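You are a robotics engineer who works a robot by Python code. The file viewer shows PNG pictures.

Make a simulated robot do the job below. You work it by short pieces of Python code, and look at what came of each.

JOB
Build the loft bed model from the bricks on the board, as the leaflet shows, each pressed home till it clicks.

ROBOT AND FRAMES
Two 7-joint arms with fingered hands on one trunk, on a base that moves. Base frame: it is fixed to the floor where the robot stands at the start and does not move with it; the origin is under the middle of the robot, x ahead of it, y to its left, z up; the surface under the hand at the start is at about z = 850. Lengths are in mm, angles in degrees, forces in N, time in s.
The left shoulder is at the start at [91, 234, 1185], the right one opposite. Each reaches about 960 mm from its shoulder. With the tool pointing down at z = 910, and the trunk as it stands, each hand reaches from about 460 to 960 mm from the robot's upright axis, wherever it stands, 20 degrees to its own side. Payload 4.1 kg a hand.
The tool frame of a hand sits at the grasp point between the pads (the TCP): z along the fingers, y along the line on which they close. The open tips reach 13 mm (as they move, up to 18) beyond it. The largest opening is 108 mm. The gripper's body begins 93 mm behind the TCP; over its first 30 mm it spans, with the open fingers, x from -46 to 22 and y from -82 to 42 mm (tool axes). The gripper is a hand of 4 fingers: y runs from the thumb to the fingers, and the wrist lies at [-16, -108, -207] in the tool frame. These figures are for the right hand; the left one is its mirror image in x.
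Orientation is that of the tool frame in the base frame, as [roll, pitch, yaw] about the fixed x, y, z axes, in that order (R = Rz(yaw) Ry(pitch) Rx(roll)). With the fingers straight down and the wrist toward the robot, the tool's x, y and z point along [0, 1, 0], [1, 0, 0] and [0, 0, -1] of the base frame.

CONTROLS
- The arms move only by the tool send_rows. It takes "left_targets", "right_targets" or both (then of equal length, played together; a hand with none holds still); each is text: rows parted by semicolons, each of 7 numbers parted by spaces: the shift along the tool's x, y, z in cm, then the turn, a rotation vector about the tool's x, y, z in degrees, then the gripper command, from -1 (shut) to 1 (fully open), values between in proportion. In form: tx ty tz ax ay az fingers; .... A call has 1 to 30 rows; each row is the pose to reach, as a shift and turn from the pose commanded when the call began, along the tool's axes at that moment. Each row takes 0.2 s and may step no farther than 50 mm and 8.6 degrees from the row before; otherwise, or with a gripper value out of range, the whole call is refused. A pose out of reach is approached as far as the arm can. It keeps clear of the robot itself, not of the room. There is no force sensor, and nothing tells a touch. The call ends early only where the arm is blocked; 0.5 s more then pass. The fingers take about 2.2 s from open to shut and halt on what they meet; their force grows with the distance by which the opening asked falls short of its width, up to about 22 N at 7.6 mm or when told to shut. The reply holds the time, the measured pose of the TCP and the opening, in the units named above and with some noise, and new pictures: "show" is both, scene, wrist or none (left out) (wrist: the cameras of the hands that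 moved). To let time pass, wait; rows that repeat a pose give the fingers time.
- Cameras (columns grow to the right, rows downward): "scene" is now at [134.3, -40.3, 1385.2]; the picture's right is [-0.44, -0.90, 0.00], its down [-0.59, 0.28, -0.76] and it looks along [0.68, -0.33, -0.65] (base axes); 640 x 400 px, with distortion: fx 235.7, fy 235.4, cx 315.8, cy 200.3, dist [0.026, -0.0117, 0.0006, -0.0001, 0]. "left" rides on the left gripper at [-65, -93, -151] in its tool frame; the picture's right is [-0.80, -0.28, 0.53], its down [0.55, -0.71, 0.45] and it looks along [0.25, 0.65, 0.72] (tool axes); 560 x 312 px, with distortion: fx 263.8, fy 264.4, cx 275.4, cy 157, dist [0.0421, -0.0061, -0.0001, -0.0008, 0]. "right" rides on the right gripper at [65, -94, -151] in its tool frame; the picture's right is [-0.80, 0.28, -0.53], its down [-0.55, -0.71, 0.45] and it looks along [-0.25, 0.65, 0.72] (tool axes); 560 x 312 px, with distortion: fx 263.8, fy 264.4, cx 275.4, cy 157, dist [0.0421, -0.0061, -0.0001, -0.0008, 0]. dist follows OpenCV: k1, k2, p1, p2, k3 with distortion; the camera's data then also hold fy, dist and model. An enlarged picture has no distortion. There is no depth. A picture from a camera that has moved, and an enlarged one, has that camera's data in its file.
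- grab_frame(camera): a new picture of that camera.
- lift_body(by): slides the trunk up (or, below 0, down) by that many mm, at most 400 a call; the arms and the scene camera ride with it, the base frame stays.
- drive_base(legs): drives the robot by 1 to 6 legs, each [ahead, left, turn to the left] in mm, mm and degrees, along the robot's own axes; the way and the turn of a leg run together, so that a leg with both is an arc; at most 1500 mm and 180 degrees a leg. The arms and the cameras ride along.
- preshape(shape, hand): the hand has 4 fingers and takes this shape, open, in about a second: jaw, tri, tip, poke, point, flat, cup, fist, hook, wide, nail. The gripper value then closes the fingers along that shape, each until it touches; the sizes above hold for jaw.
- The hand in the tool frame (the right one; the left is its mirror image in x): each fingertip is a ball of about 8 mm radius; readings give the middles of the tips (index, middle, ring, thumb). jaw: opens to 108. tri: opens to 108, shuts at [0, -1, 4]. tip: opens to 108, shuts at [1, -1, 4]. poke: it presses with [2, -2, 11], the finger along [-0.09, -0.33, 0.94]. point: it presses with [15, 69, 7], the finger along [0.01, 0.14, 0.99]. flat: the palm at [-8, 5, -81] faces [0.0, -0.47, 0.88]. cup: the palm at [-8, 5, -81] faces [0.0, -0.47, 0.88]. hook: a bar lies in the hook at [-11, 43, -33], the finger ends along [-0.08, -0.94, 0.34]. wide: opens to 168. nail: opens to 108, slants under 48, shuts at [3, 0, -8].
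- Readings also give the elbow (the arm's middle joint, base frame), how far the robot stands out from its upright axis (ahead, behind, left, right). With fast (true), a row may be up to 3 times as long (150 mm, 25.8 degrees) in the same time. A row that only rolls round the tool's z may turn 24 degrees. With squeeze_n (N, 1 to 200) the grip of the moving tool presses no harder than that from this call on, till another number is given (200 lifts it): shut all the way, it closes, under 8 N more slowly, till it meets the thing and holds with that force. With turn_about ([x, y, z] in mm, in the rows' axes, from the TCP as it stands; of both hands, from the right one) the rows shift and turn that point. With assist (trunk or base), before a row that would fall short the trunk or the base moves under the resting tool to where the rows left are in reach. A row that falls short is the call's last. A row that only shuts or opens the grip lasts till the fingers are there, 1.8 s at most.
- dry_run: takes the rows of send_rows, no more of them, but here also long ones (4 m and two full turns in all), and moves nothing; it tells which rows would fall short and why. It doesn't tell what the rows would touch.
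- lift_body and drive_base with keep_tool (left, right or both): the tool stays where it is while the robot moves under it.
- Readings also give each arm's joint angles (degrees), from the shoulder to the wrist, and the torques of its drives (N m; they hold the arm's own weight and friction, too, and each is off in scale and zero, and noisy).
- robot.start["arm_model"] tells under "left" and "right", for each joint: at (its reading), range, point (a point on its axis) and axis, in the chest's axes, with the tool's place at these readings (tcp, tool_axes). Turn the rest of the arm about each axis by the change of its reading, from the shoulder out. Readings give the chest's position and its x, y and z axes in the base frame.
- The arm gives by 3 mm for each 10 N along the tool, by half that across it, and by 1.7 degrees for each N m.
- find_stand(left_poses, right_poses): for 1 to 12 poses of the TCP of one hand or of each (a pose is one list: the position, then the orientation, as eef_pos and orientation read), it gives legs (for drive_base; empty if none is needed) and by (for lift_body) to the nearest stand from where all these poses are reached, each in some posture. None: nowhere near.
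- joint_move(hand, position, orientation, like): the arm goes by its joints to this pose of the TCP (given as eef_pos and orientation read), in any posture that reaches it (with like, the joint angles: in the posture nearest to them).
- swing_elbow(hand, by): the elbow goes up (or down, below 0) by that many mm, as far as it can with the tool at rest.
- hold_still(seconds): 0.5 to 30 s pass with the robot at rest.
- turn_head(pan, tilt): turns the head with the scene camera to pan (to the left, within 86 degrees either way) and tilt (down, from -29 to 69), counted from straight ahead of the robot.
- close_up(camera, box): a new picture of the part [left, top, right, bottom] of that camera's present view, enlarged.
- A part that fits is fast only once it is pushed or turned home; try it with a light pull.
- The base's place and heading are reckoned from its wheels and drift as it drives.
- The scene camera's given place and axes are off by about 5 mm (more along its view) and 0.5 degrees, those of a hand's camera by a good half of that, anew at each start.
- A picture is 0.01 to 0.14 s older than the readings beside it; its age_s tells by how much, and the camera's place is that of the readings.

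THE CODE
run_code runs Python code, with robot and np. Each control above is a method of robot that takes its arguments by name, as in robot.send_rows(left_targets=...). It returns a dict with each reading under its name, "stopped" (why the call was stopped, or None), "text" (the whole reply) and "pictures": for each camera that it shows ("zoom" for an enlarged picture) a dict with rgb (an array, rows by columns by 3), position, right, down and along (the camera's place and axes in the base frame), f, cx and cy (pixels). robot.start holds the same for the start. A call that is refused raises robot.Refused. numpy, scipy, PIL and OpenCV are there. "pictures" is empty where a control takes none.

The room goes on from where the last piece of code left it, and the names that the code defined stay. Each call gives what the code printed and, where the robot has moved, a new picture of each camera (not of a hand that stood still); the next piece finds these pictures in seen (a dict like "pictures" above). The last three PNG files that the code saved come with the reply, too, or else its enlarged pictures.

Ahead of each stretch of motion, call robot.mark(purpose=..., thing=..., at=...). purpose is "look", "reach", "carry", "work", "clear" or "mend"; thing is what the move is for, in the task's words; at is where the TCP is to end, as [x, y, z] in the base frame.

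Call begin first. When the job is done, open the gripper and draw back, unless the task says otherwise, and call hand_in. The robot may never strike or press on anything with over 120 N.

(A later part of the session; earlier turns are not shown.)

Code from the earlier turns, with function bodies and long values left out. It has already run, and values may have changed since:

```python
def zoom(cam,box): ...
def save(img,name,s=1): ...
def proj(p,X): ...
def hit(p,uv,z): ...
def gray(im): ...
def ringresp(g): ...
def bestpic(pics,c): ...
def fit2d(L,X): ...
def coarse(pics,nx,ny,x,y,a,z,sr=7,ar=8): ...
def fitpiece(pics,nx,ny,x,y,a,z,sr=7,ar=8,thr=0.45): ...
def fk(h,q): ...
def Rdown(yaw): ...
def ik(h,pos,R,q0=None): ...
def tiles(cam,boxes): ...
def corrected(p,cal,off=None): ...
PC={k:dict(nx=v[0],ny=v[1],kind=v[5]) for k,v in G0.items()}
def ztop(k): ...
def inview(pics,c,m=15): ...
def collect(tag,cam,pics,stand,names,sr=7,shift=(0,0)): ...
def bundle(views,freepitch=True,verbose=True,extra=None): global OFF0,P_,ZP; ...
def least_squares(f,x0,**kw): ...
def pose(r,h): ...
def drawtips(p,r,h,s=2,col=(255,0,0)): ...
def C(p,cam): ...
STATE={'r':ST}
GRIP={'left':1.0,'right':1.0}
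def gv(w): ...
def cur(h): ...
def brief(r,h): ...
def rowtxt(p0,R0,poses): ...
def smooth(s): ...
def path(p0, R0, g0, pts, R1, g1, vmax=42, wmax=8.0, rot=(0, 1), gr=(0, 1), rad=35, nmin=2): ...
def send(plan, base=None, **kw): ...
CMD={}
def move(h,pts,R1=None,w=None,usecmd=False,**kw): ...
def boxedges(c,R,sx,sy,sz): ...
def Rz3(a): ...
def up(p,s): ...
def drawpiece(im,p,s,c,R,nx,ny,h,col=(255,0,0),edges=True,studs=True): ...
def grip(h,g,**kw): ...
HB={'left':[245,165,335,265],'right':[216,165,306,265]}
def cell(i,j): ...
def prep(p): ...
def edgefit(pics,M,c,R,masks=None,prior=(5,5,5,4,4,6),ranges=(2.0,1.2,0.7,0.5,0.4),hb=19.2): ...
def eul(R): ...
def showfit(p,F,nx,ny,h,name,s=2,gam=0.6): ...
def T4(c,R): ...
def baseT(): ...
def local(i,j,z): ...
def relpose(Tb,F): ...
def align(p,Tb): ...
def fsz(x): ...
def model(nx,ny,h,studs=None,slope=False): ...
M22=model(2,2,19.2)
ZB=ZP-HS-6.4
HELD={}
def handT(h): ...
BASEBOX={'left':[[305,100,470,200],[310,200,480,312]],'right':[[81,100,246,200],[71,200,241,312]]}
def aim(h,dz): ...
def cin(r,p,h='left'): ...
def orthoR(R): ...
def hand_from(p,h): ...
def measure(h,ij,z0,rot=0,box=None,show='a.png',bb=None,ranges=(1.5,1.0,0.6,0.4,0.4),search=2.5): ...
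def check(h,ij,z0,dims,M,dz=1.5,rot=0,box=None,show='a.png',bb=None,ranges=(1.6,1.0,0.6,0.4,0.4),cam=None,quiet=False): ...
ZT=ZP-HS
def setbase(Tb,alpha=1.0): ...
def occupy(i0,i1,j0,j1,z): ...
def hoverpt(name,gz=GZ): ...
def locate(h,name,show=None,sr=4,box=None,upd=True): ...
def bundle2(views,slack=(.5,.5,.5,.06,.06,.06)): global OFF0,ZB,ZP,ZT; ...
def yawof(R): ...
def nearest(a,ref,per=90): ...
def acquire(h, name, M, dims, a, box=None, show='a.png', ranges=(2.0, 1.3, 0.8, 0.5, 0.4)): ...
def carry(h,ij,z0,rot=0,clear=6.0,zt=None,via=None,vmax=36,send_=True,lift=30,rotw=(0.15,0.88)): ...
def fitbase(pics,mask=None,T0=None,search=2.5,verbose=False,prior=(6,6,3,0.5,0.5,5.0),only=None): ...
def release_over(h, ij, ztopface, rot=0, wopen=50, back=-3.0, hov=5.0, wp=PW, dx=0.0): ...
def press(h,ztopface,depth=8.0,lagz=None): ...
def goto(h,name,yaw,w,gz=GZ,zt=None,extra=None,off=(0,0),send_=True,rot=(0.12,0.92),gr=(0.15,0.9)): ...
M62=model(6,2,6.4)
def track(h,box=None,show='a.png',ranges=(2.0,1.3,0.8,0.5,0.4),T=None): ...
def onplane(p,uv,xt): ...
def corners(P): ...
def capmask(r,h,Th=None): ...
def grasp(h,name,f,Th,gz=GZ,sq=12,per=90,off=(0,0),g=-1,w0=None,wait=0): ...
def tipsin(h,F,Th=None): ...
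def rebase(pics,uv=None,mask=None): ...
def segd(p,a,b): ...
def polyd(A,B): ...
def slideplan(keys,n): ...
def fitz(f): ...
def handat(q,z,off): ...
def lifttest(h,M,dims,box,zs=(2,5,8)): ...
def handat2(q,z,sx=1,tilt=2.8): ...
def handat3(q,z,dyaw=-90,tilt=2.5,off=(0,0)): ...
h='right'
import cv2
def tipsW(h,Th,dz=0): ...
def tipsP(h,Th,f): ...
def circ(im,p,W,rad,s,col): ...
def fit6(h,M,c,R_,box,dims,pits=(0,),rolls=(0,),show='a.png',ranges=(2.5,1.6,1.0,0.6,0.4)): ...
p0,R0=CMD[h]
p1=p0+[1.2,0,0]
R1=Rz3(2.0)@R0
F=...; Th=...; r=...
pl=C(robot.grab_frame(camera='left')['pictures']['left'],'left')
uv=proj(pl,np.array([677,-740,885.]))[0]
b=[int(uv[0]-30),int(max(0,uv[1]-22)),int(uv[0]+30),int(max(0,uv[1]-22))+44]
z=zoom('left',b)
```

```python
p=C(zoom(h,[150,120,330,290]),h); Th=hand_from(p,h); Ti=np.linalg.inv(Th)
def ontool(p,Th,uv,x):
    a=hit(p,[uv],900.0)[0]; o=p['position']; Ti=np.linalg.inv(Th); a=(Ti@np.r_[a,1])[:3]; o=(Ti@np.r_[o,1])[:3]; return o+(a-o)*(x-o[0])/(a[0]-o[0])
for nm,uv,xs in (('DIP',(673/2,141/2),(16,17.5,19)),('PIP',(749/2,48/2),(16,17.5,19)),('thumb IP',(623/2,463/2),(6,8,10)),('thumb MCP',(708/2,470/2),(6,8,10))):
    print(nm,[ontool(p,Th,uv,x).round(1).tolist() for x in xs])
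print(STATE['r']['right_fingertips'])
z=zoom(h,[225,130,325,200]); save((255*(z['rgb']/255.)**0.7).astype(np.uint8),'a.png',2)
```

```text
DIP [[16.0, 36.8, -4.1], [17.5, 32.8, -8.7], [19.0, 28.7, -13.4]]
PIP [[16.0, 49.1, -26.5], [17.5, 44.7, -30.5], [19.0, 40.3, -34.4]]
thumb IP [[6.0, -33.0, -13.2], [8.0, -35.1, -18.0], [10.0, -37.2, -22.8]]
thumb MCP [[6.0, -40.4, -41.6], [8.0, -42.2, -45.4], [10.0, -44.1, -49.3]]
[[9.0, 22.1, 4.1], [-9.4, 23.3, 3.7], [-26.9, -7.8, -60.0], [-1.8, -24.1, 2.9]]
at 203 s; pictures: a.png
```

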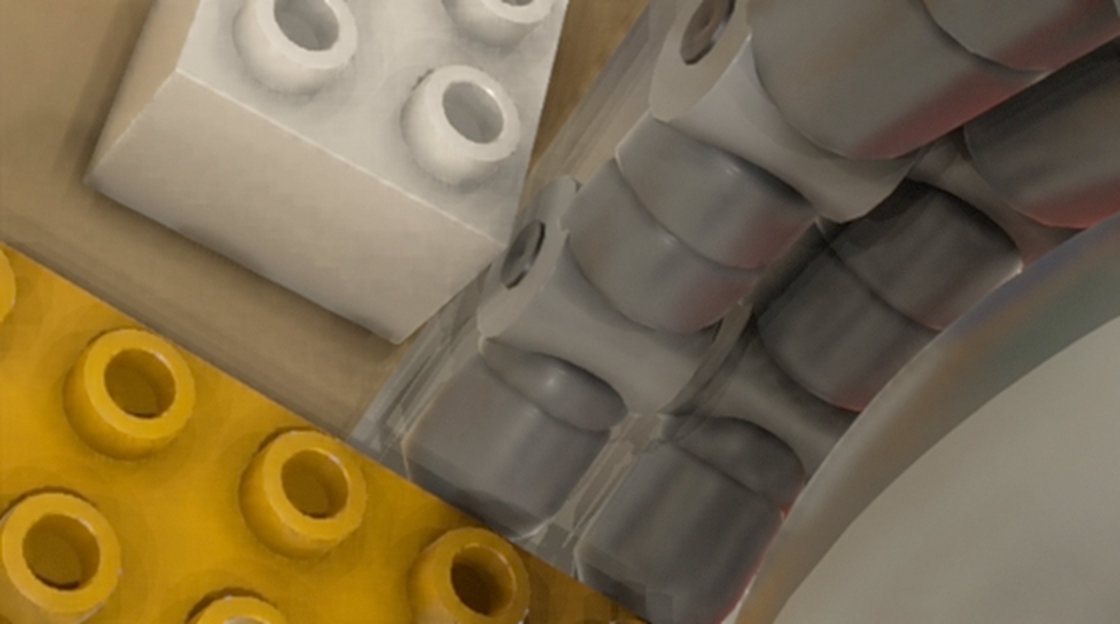

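```python
h='left'
f,Th,ps=locate(h,'BK',show='a.png')
print(f is not None, STATE['r']['left_fingertips'], GRIP, CMD[h][0])
```

```text
locate BK [-1.42  0.76 -0.03  4.    0.07  0.62] lag [-0.4  0.4 -0.8] read [-0.7 -0.5  0.1]
Traceback (most recent call last):
  File "code134", line 3, in <module>
    f,Th,ps=locate(h,'BK',show='a.png')
            ~~~~~~^^^^^^^^^^^^^^^^^^^^^
  File "code46", line 10, in locate
    im=(255*(up(ps[0],2)/255.)**0.7).astype(np.uint8); q=f if f else P; drawpiece(im,ps[0],2,[q['x'],q['y'],ZB],Rz3(q['a']),P['nx'],P['ny'],19.2 if P['kind']=='b' else 6.4,(255,255,0)); save(im,show)
                                                                        ~~~~~~~~~^^^^^^^^^^^^^^^^^^^^^^^^^^^^^^^^^^^^^^^^^^^^^^^^^^^^^^^^^^^^^^^^^^^^^^^^^^^^^^^^^^^^^^^^^^^^^^^^^^^^^^^
  File "code21", line 14, in drawpiece
    for a,b in boxedges(np.array(c,float),R,nx*16-0.2,ny*16-0.2,h): pl(im,p,np.array([a,b]),s,col)
                                                                    ~~^^^^^^^^^^^^^^^^^^^^^^^^^^^^
TypeError: 'dict' object is not callable
at 203 s; pictures: 460_zoom.png
```

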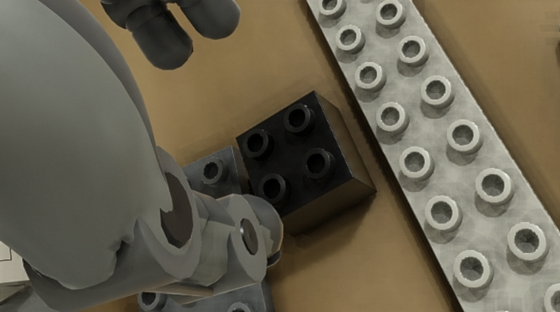

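```python
def pl(im,p,W,s,col,closed=False):
    uv=(proj(p,np.array(W,float))+0.5)*s-0.5
    cv2.polylines(im,[np.round(uv*16).astype(np.int32)],closed,col,1,cv2.LINE_AA,4)
f,Th,ps=locate(h,'BK',show='a.png'); f=fitz(f); print(f['dz'])
robot.mark(purpose='reach',thing='black 2x2 brick',at=[f['x'],f['y'],ZB+17])
r=grasp(h,'BK',f,Th,gz=16.5,sq=3,g=gv(28),w0=40)
F,Th=fit6(h,M22,[f['x'],f['y'],ZB],Rz3(f['a']),[HB[h]],(2,2,19.2),show='b.png')
```

```text
 locate BK [-1.42  0.76 -0.02  4.    0.07  0.62] lag [-0.4  0.4 -0.8] read [-0.7 -0.5  0.1]
-0.6450456099425992
left t 205.1 pos [810.0, -132.1, 878.9] ori [179.9, 0.2, -4.0] w 30.3 stopped None
[[-9.0, 23.1, 3.5], [9.0, 21.1, 4.3], [27.0, -8.0, -62.1], [1.0, -23.4, 4.0]]
 pose [ 809.1 -128.7    3.9] [ 0.7  0.3 -3.8] 99 / 139 lag [-1.4 -1.3  1. ]
 tips [[-8.4, -26.1, 11.3], [9.6, -24.2, 10.5], [1.9, 20.4, 10.1]]
at 205 s; pictures: scene, left, a.png, b.png
```

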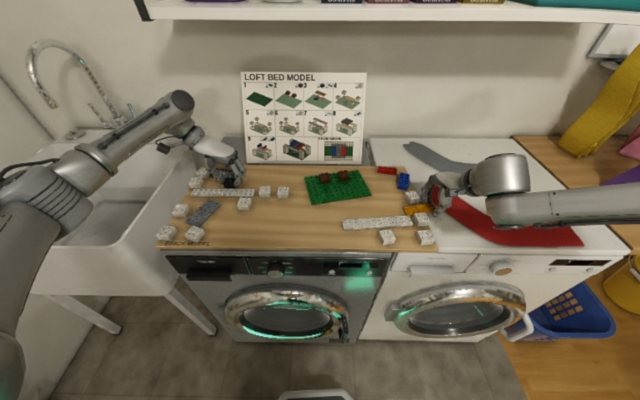

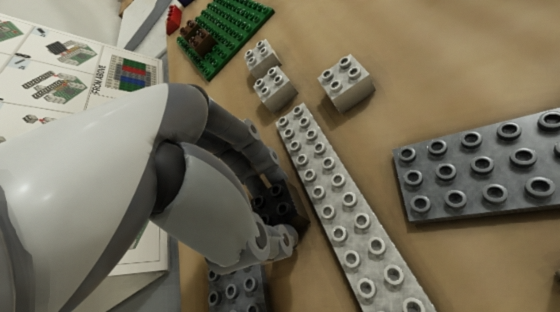

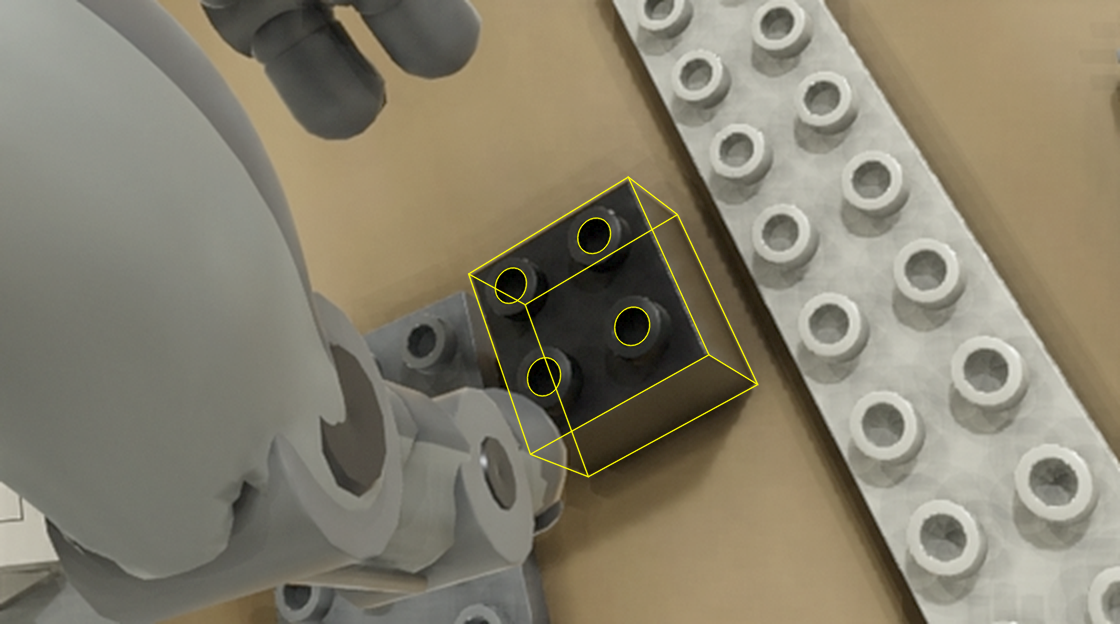

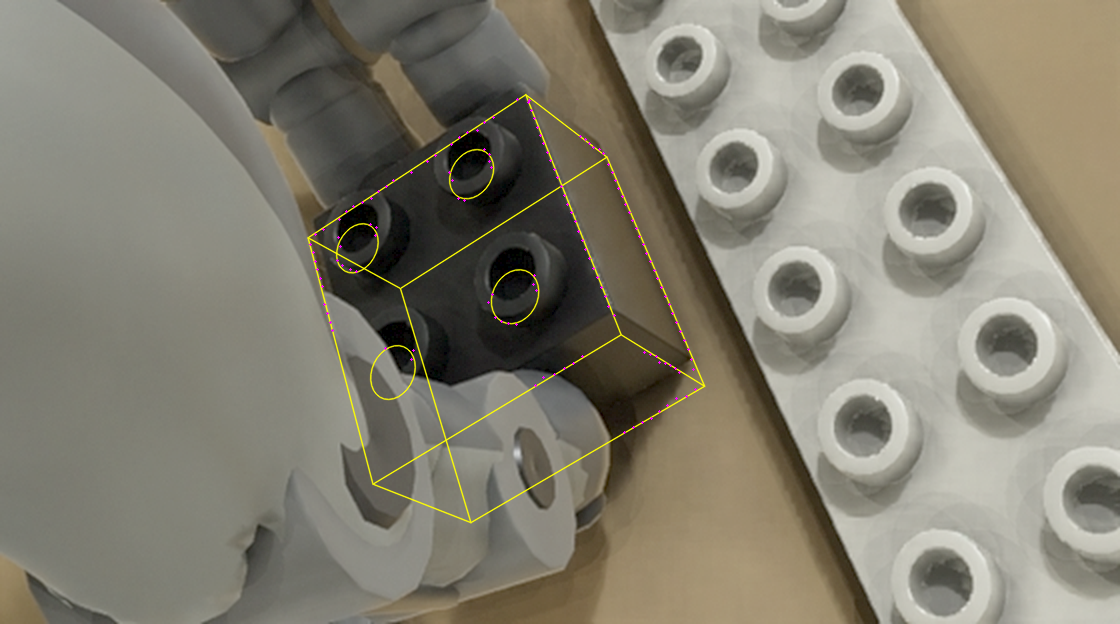

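```python
F,Th=acquire(h,'BK',M22,(2,2,19.2),f['a'],show='b.png')
F,Th=fit6(h,M22,F['c'],F['R'],[HB[h]],(2,2,19.2),show=None,ranges=(0.8,0.5,0.4))
robot.mark(purpose='carry',thing='black 2x2 brick',at=[f['x'],f['y'],ZB+27])
G,Th=lifttest(h,M22,(2,2,19.2),[HB[h]],zs=(3,7,10))
F,Th=fit6(h,M22,G['c'],G['R'],[HB[h]],(2,2,19.2),show=None,ranges=(0.8,0.5,0.4))
```

```text
gripped: z -0.48 tilt [0.  0.3 0.1] inhand [ 0.6  2.4 18.8] inl 168 / 187 lag [-1.4 -1.3  1. ]
 pose [ 810.1 -134.4   -0.6] [-0.   0.3 -3.6] 173 / 188 lag [-1.4 -1.3  1. ]
 tips [[-9.9, -20.5, 15.4], [8.2, -18.7, 14.6], [0.5, 25.9, 14.8]]
left t 206.2 pos [811.3, -130.9, 889.4] ori [179.9, 0.2, -4.1] w 27.9 stopped None
[[-9.1, 21.1, 3.1], [9.0, 19.0, 5.0], [27.6, -7.0, -64.5], [0.5, -19.0, 2.7]]
held 18.62 [13.9  -1.65 -0.53] [ -4.62 -10.54   8.91] 110 157
left -2.15 [ 0.42  0.65 -3.99] [ 1.36  2.37 29.66] 143 164
 pose [ 810.6 -133.1   -2.2] [ 0.4  0.7 -4. ] 146 / 164 lag [-1.4 -0.1  0.2]
 tips [[-10.6, -18.5, 26.7], [7.5, -16.4, 24.9], [-1.0, 21.6, 26.8]]
at 206 s; pictures: scene, left, b.png, a.png
```

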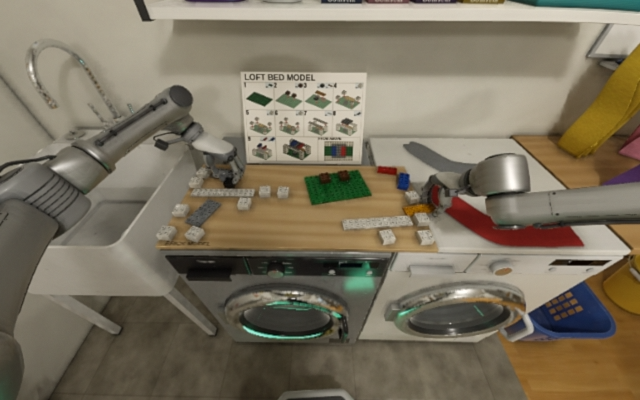

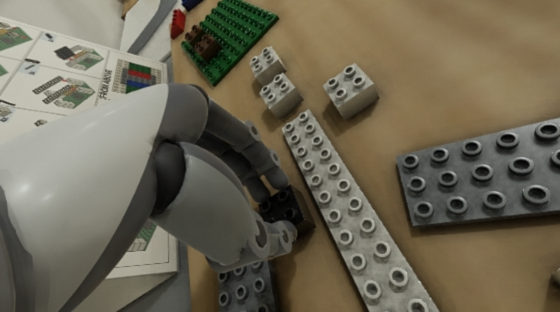

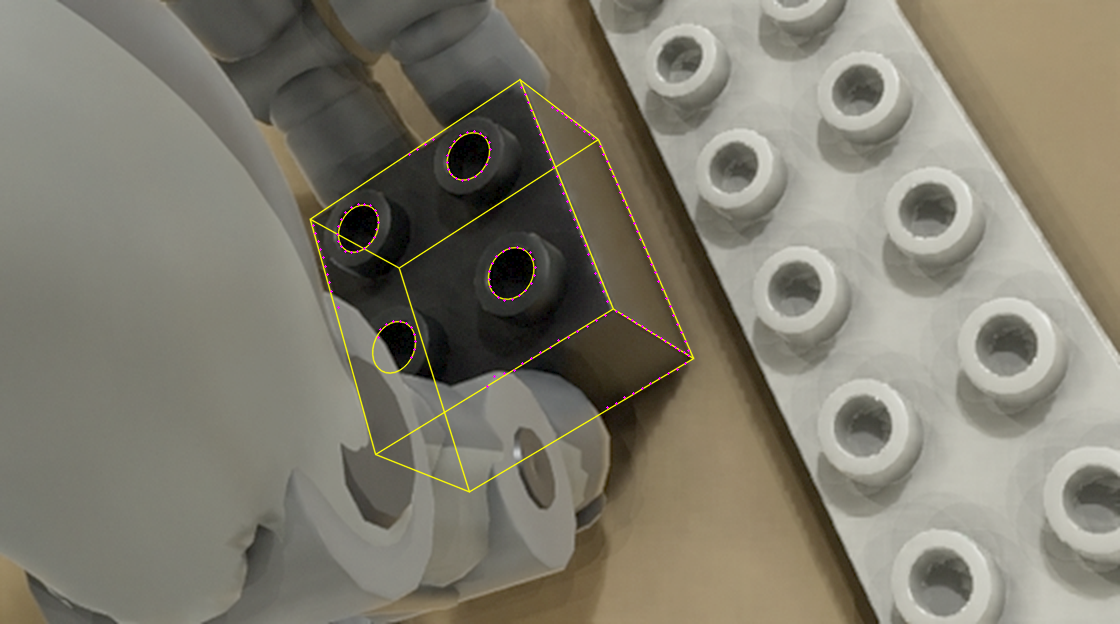

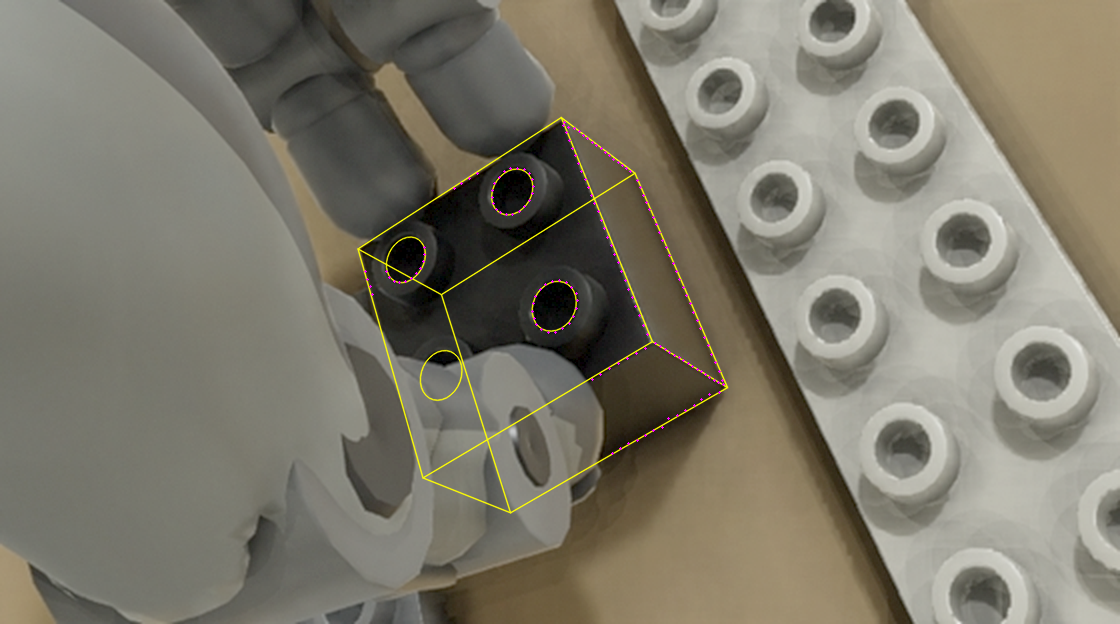

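```python
robot.mark(purpose='mend',thing='black 2x2 brick',at=[f['x'],f['y'],ZB+17])
p0,R0=CMD[h]; p1=p0-[0,0,11]
rows=[(p0,R0,gv(40))]+path(p0,R0,gv(40),[p1],R0,gv(40),vmax=6)+[(p1,R0,-1)]
r=send({h:rows},base={h:CMD[h]},squeeze_n=4); print(r['left_fingertips'])
PC['BK'].update(x=810.3,y=-133.5)
F,Th=acquire(h,'BK',M22,(2,2,19.2),f['a'],show='b.png')
F,Th=fit6(h,M22,F['c'],F['R'],[HB[h]],(2,2,19.2),show=None,ranges=(0.8,0.5,0.4))
robot.mark(purpose='carry',thing='black 2x2 brick',at=[f['x'],f['y'],ZB+22])
G,Th=lifttest(h,M22,(2,2,19.2),[HB[h]],zs=(2,4,5))
F,Th=fit6(h,M22,G['c'],G['R'],[HB[h]],(2,2,19.2),show=None,ranges=(0.8,0.5,0.4))
```

```text
left t 208.7 pos [809.2, -132.1, 880.3] ori [179.9, 0.1, -4.0] w 15.6 stopped None
[[-10.3, 18.6, 6.2], [8.6, 18.0, 5.9], [27.3, -8.3, -60.0], [1.2, -21.4, 5.2]]
 gripped: z -0.29 tilt [0.  0.2 0.8] inhand [ 1.2  0.9 19.5] inl 141 / 163 lag [-0.2 -1.6  3. ]
 pose [ 811.8 -133.3   -0.3] [-0.1  0.2 -3. ] 138 / 163 lag [-0.2 -1.6  3. ]
 tips [[-11.9, -17.4, 13.4], [7.0, -17.2, 13.7], [0.4, 22.4, 14.3]]
left t 209.8 pos [811.6, -132.4, 883.3] ori [179.9, 0.2, -4.0] w 17.0 stopped None
[[-9.2, 18.2, 4.1], [10.3, 17.6, 4.6], [27.5, -7.3, -67.1], [1.1, -20.5, 4.3]]
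held 1.81 [ 0.83 -0.69 -3.63] [ 0.61  0.36 18.88] 150 165
left 1.81 [ 0.81 -0.7  -3.63] [ 0.61  0.36 18.88] 147 165
 pose [ 810.4 -130.9    1.9] [ 0.9 -0.7 -3.6] 152 / 167 lag [-1.   0.  -0.6]
 tips [[-9.7, -17.6, 15.2], [9.8, -17.2, 14.3], [1.0, 21.0, 14.2]]
at 210 s; pictures: scene, left, b.png, a.png
```

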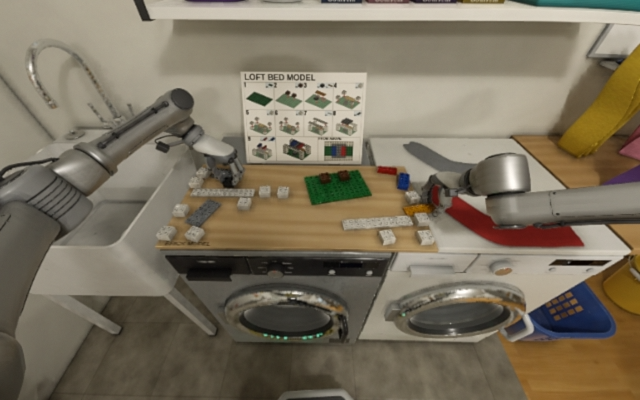

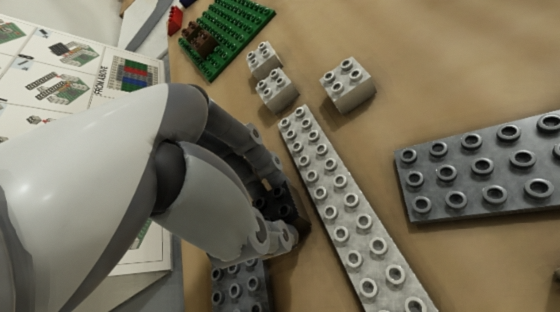

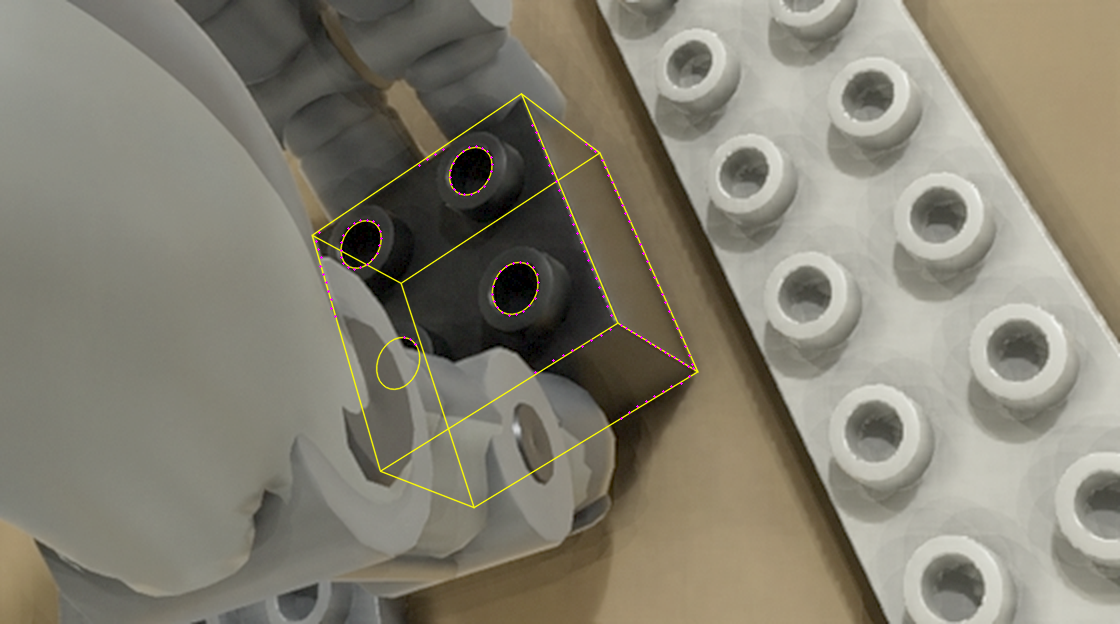

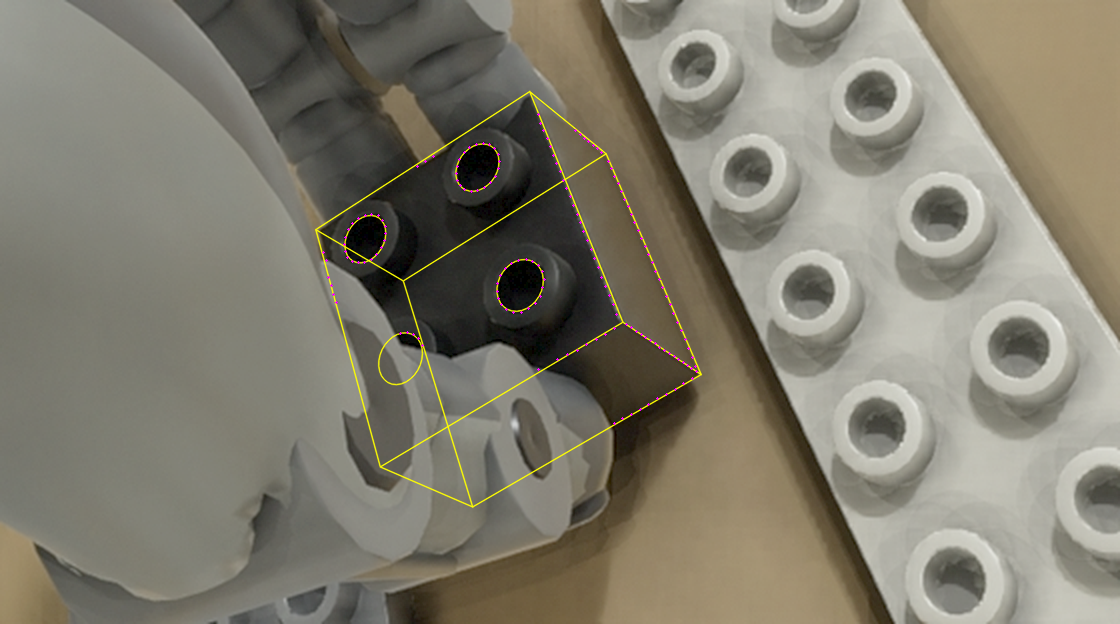

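```python
sf=C(robot.grab_frame(camera='scene')['pictures']['scene'],'scene'); uv=proj(sf,F['c']+[0,0,15])[0]; print(uv)
sp=C(zoom('scene',[int(uv[0]-16),int(uv[1]-12),int(uv[0]+16),int(uv[1]+8)]),'scene')
im=(255*(up(sp,2)/255.)**0.55).astype(np.uint8).copy(); save(im,'a.png')
G=edgefit([sp],M22,F['c'],F['R'],None,ranges=(3,2,1.3,0.8,0.5),hb=19.2,prior=(5,5,0.1,0.3,0.3,0.3)); sh=G['c']-F['c']; print(sh,G['inl'],G['n'])
drawpiece(im,sp,2,G['c'],G['R'],2,2,19.2,(255,255,0))
for W in tipsW(h,Th)+[0,0,ZB]: circ(im,sp,W+sh,8,2,(0,255,0))
save(im,'b.png')
```

```text
[228.47 181.47]
[ 2.18 -0.29 -0.01] 165 253
at 210 s; pictures: a.png, b.png
```

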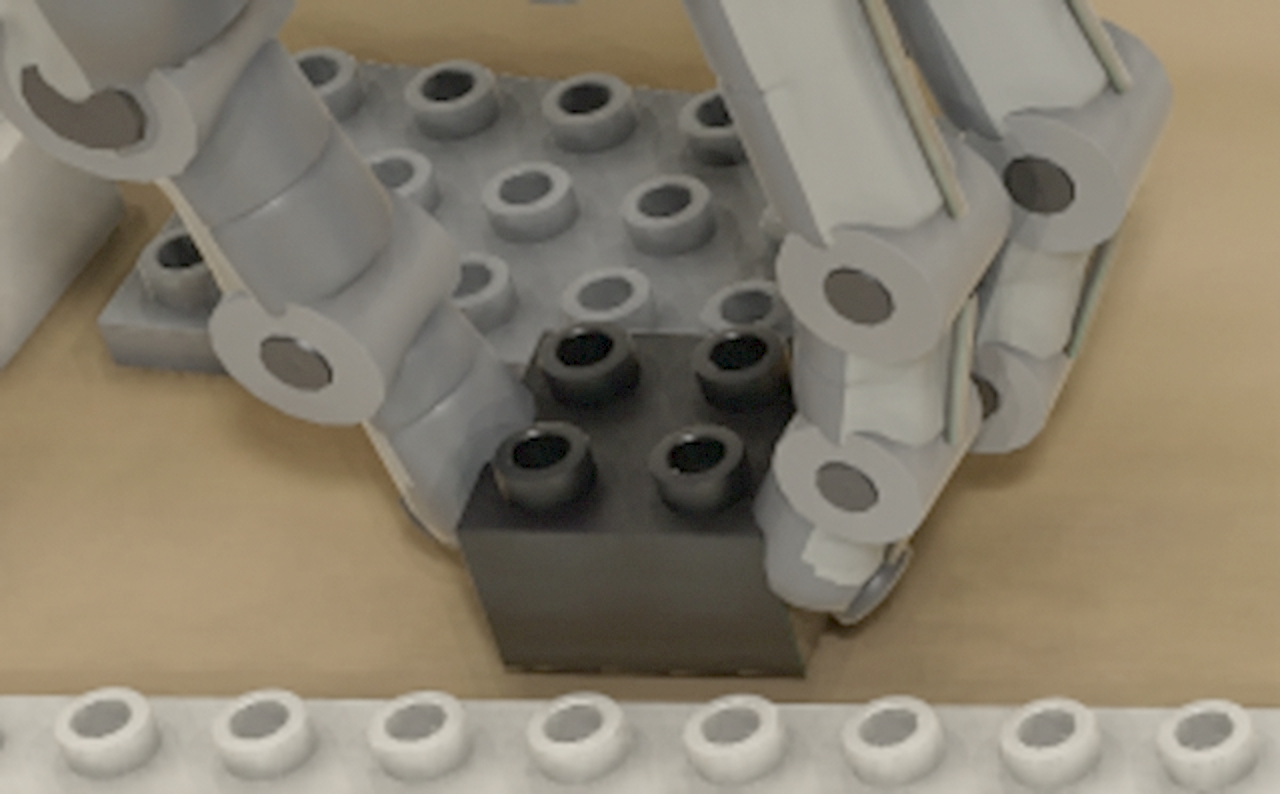

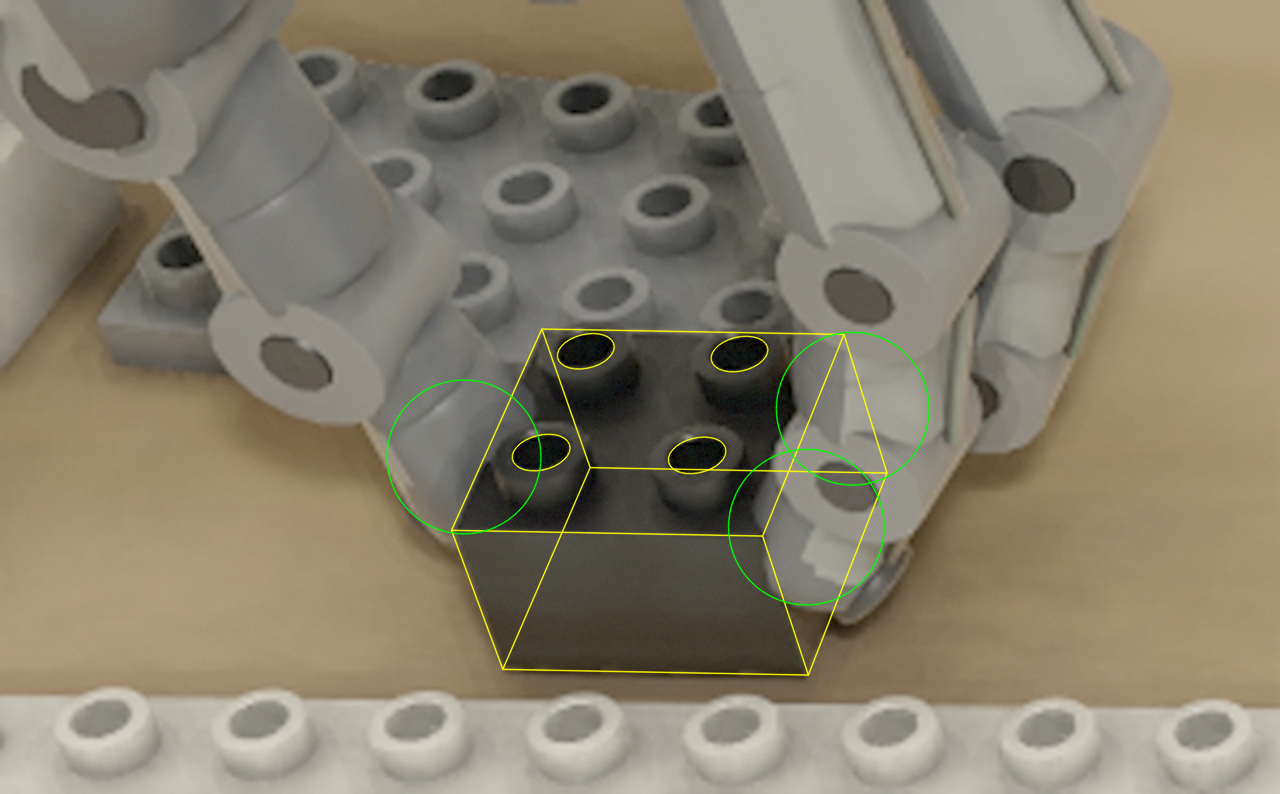

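```python
def inhand(h,box=None,show='a.png',rg=(2.0,1.3,0.8,0.5,0.4)):
    H=HELD[h]; T0=hand_from(zoom(h,HB[h]),h)@H['T']; F,Th=fit6(h,H['M'],T0[:3,3],T0[:3,:3],box or [HB[h]],H['dims'],show=show,ranges=rg)
    H['T']=np.linalg.inv(Th)@T4(F['c'],F['R']); print(' inhand',H['T'][:3,3].round(2)); return F,Th
HELD[h]['T']=np.linalg.inv(Th)@T4(F['c'],F['R'])
p0,R0=CMD[h]
r=send({h:[(p0+[0,0,2],R0,-1),(p0+[0,0,4],R0,-1)]},base={h:CMD[h]},squeeze_n=1.5); print(r['left_fingertips'])
F,Th=inhand(h,show=None)
r=robot.hold_still(seconds=2); STATE['r']=r; print(r['left_grip_width'],r['left_fingertips'])
F,Th=inhand(h)
```

```text
left t 210.7 pos [810.3, -132.1, 887.1] ori [179.9, 0.2, -4.0] w 17.1 stopped None
[[-8.9, 18.0, 5.2], [9.3, 17.0, 5.8], [27.7, -7.3, -65.1], [1.1, -20.5, 4.3]]
 pose [ 811.3 -131.9    5.5] [ 2.2 -7.1 -3.8] 147 / 169 lag [-1.1 -1.   0.2]
 tips [[-8.6, -17.1, 16.7], [9.4, -16.4, 13.7], [1.7, 21.3, 14.7]]
 inhand [ 1.54  0.17 19.94]
16.5 [[-9.1, 18.0, 3.8], [9.3, 17.0, 5.8], [27.4, -6.9, -63.0], [1.1, -20.5, 4.3]]
 pose [ 814.3 -132.8    2.4] [ 3.8 -9.  -2.5] 139 / 155 lag [ 0.1 -2.3  1.4]
 tips [[-9.4, -16.4, 23.5], [8.4, -16.3, 18.5], [1.6, 21.6, 18.5]]
 inhand [ 3.31 -0.33 24.26]
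at 213 s; pictures: scene, left, a.png
```

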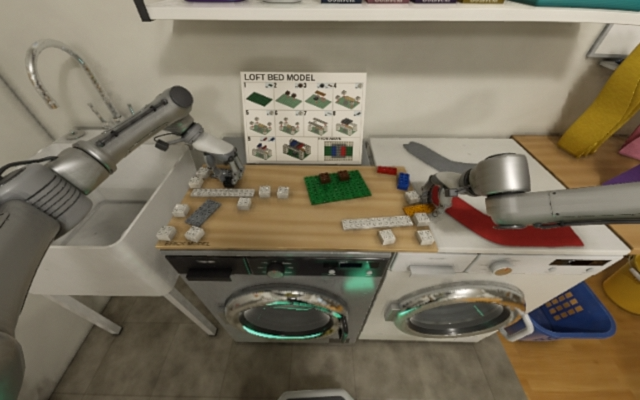

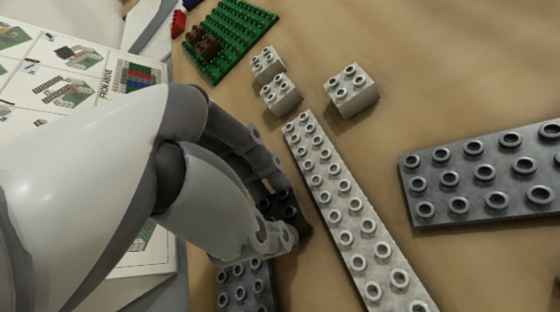

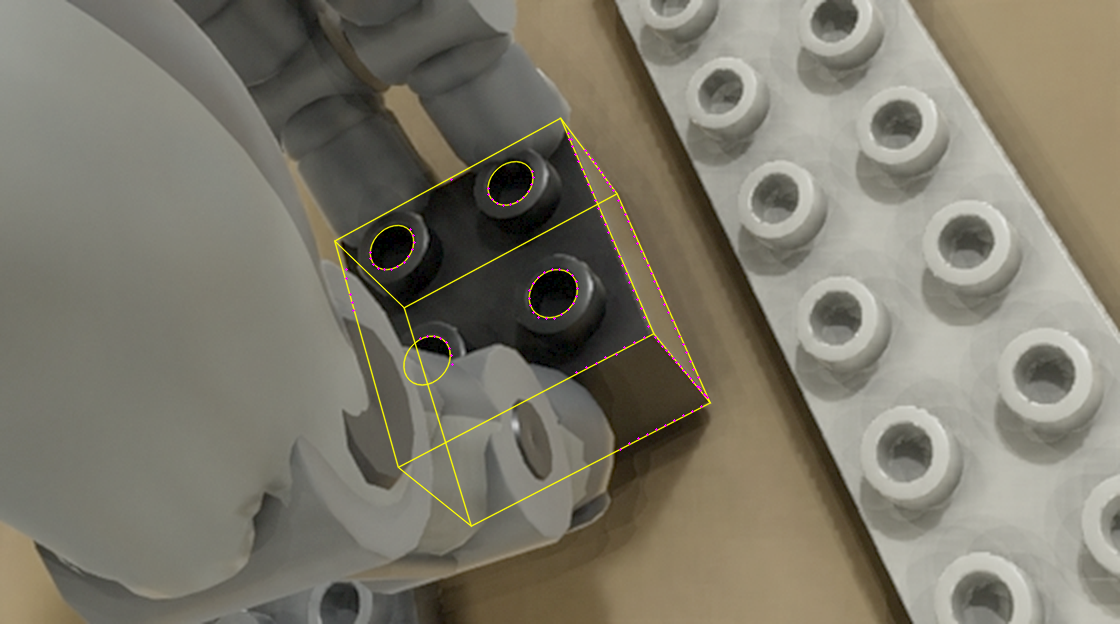

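```python
robot.mark(purpose='mend',thing='black 2x2 brick',at=[811,-133,ZB+18])
p0,R0=CMD[h]; p1=p0-[0,0,7.5]
rows=[(p0-[0,0,2],R0,gv(38))]+path(p0-[0,0,2],R0,gv(38),[p1],R0,gv(38),vmax=4)
r=send({h:rows},base={h:CMD[h]},squeeze_n=22); print(r['left_fingertips'])
PC['BK'].update(x=812,y=-133)
f,Th,ps=locate(h,'BK',box=[HB[h]]); f=fitz(f); print(tipsP(h,Th,f),f['dz'])
r=grip(h,-1,squeeze_n=22); print(r['left_fingertips'])
PC['BK'].update(x=f['x'],y=f['y'],a=f['a'])
F,Th=acquire(h,'BK',M22,(2,2,19.2),f['a'],show=None)
robot.mark(purpose='carry',thing='black 2x2 brick',at=[811,-133,ZB+28])
p0,R0=CMD[h]
r=send({h:[(p0+[0,0,z],R0,-1) for z in (3,7,10)]},base={h:CMD[h]}); print(r['left_fingertips'])
F,Th=inhand(h,show=None)
r=robot.hold_still(seconds=3); STATE['r']=r; print(r['left_grip_width'],r['left_fingertips'])
F,Th=inhand(h)
```

```text
left t 213.7 pos [811.6, -131.8, 879.6] ori [179.9, 0.3, -3.9] w 36.4 stopped None
[[-10.1, 26.9, 3.9], [8.9, 26.8, 3.7], [27.3, -8.6, -60.2], [2.3, -27.7, 3.1]]
 locate BK [ 2.11 -0.85 -0.27  3.    0.09  0.57] lag [-0.1 -0.9  1.2] read [ 0.6 -1.2  0.5]
[[-13.1 -25.4  14.2]
 [  5.9 -25.4  14.3]
 [ -0.5  29.1  14.8]] 0.9589258872498476
left t 214.8 pos [811.1, -132.9, 881.7] ori [179.9, 0.2, -4.0] w 16.3 stopped None
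[[-10.1, 13.9, 4.6], [8.7, 15.5, 5.3], [27.3, -8.6, -60.2], [2.0, -23.6, 3.8]]
 gripped: z -1.01 tilt [-0.2  0.7 -4.9] inhand [ 4.2 -1.2 22.2] inl 130 / 147 lag [-0.  -1.4  3.5]
left t 216.0 pos [810.1, -131.5, 889.6] ori [179.9, 0.2, -4.0] w 14.6 stopped None
[[-10.1, 15.4, 4.5], [8.5, 16.1, 4.9], [26.8, -5.8, -70.1], [0.8, -19.6, 4.2]]
 pose [ 813.3 -130.1    9.5] [-1.6  1.2 -9.2] 80 / 105 lag [-0.2 -1.6 -0.4]
 tips [[-11.1, -19.1, 12.7], [7.5, -18.1, 12.7], [-3.4, 16.7, 14.1]]
 inhand [ 2.44 -2.33 17.9 ]
14.6 [[-8.9, 14.7, 4.8], [8.5, 16.1, 4.9], [27.4, -5.1, -71.1], [0.8, -19.6, 4.2]]
 pose [ 812.9 -131.5    9. ] [ 3.1  1.3 -7.2] 122 / 136 lag [-0.7 -1.5  1.3]
 tips [[-11.0, -15.3, 16.0], [6.5, -15.8, 16.2], [-3.1, 19.4, 14.7]]
 inhand [ 2.65 -0.93 20.06]
at 219 s; pictures: scene, a.png
```

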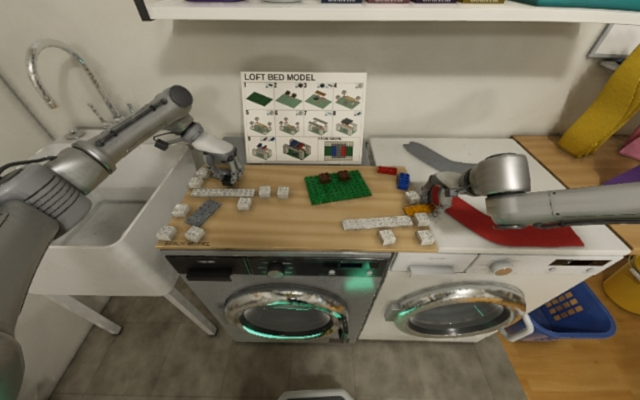

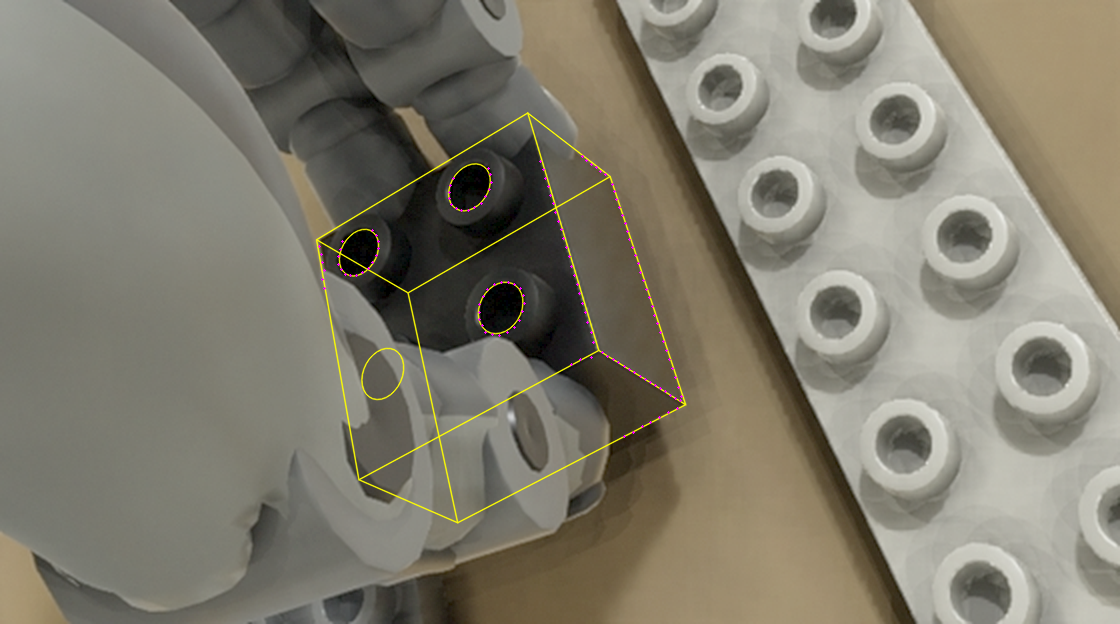

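```python
ij=(5.5,1.5); c=baseT()@np.r_[local(*ij,0),1]; print(c)
robot.mark(purpose='carry',thing='black 2x2 brick',at=[c[0],c[1],ZT+30])
r=carry(h,ij,0,rot=0,zt=ZB+70)
err=measure(h,ij,0,rot=0)
```

```text
[ 756.99 -482.2   867.76    1.  ]
left t 223.7 pos [753.4, -482.9, 898.7] ori [176.4, -0.8, 12.9] w 14.6 stopped None
Traceback (most recent call last):
  File "code141", line 5, in <module>
    err=measure(h,ij,0,rot=0)
  File "code39", line 23, in measure
    Td=Tb@T4(local(*ij,z0),Rz3(rot)); E=np.linalg.inv(Tb@T4(local(*ij,z0),np.eye(3)))@Tp
       ~~^~~~~~~~~~~~~~~~~~~~~~~~~~~
ValueError: matmul: Input operand 0 does not have enough dimensions (has 0, gufunc core with signature (n?,k),(k,m?)->(n?,m?) requires 1)
at 224 s; pictures: scene, left, 501_zoom.png, 502_zoom.png, 503_zoom.png
```

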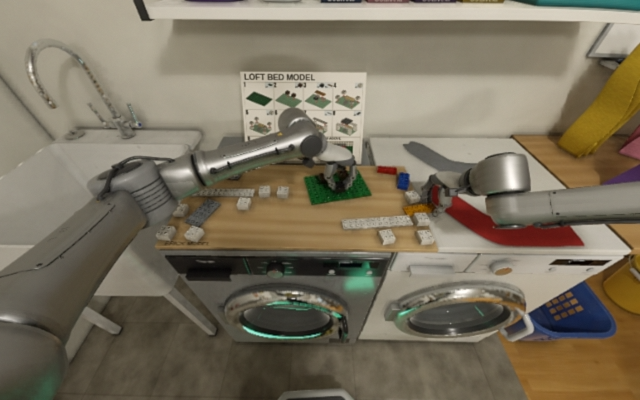

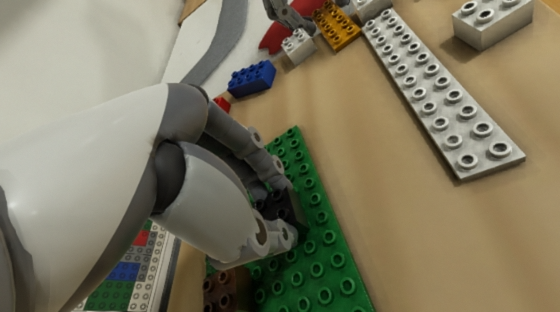

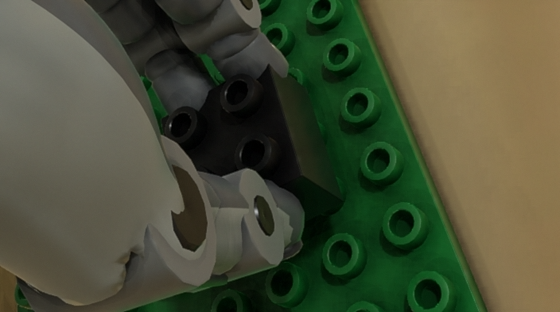

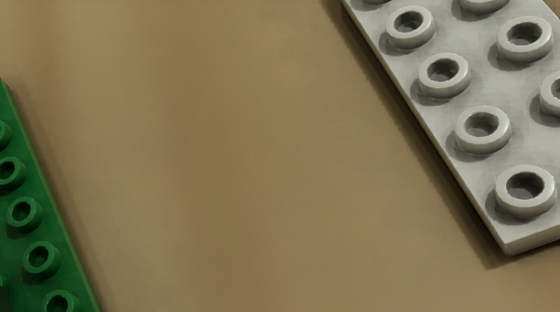

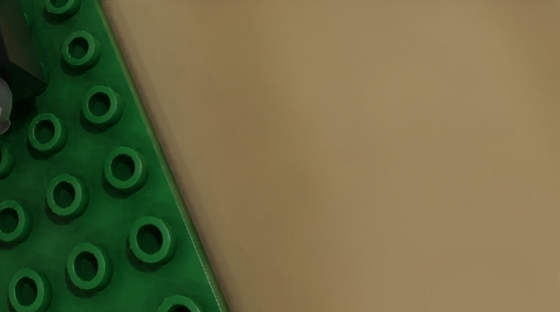

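```python
p=C(zoom(h,[230,110,400,312]),h); im=(255*(up(p,2.5)/255.)**0.6).astype(np.uint8).copy(); B=PC['BASE']
drawpiece(im,p,2.5,[B['x'],B['y'],ZB],Rz3(B['a']),8,12,6.4,(255,255,0)); save(im,'a.png')
p=C(zoom(h,HB[h]),h); Th=hand_from(p,h); T0=Th@HELD[h].get('Tprev',HELD[h]['T']); im=(255*(up(p,2)/255.)**0.5).astype(np.uint8).copy(); drawpiece(im,p,2,T0[:3,3],T0[:3,:3],2,2,19.2,(255,255,0)); save(im,'b.png')
```

```text
at 224 s; pictures: a.png, b.png
```

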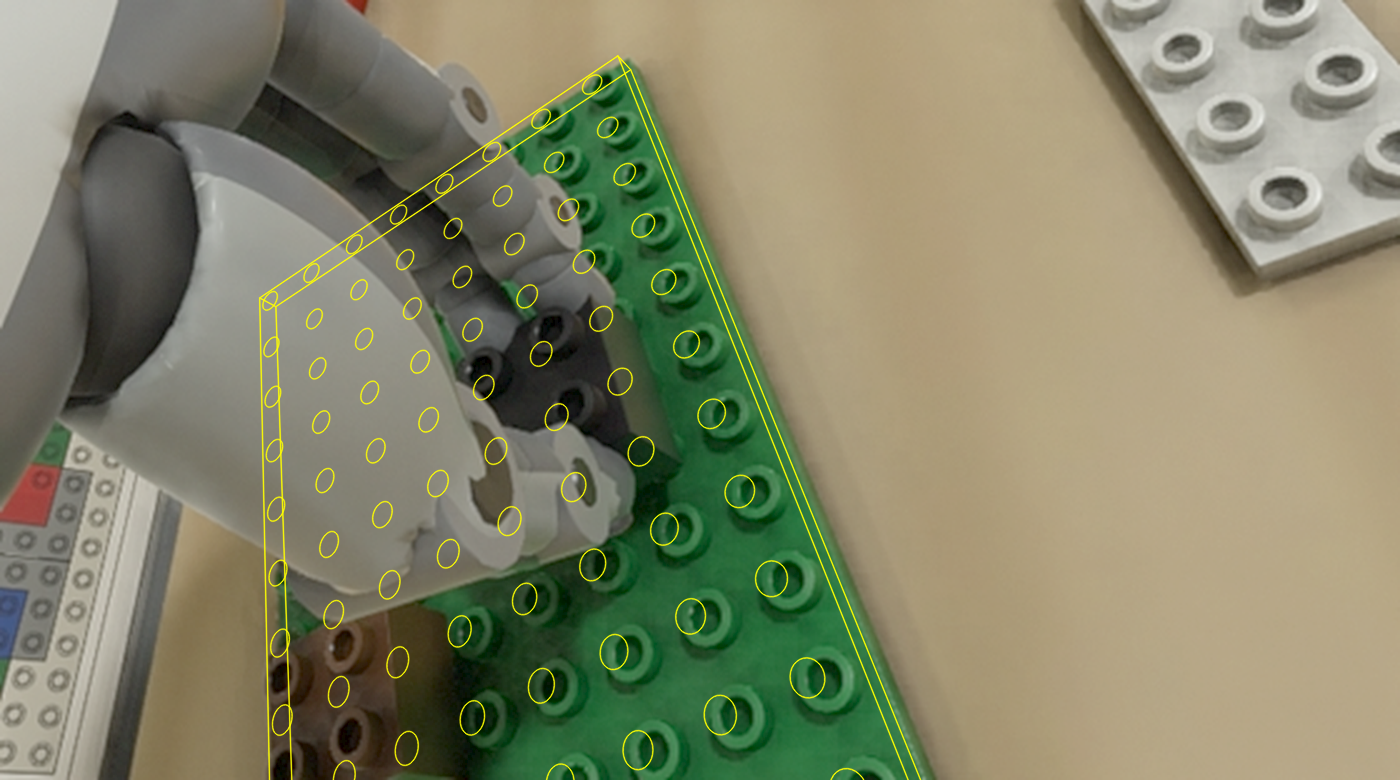

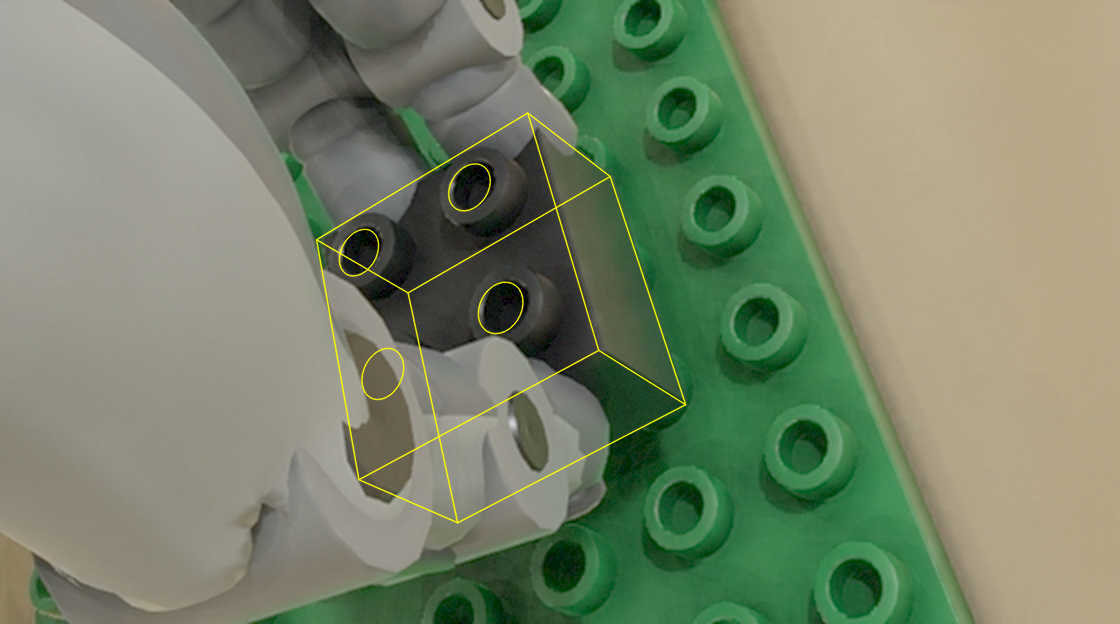

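```python
HELD[h]['T']=HELD[h].get('Tprev',HELD[h]['T'])
BASEBOX['left']=[[270,120,370,200],[250,225,390,312]]
err=measure(h,ij,0,rot=0,search=4.5); setbase(HELD[h]['Tb']); print(PC['BASE'])
z=zoom(h,[260,0,380,67]); save(z['rgb'],'b.png',2)
```

```text
base n 18 med 0.016 shift [-0.  0.  0.  0.  0.  0.]
  base moved [-2.7  0.6 -1. ] [0.15 0.01 0.02]
 off [ 0.45  1.21 11.16] tilt/yaw [-0.66 -0.77  0.03] inl 136 / 145 slip [-0.67 -0.51 -0.83] inhand [ 2.  -1.4 19.2] lag cam [-0.9  0.3 -0.4] read [ 0.1 -1.5  1.1] w 14.6
{'nx': 8, 'ny': 12, 'kind': 'p', 'x': np.float64(785.858152669177), 'y': np.float64(-476.1846938911457), 'a': np.float64(9.820802115049803)}
at 224 s; pictures: a.png, b.png
```

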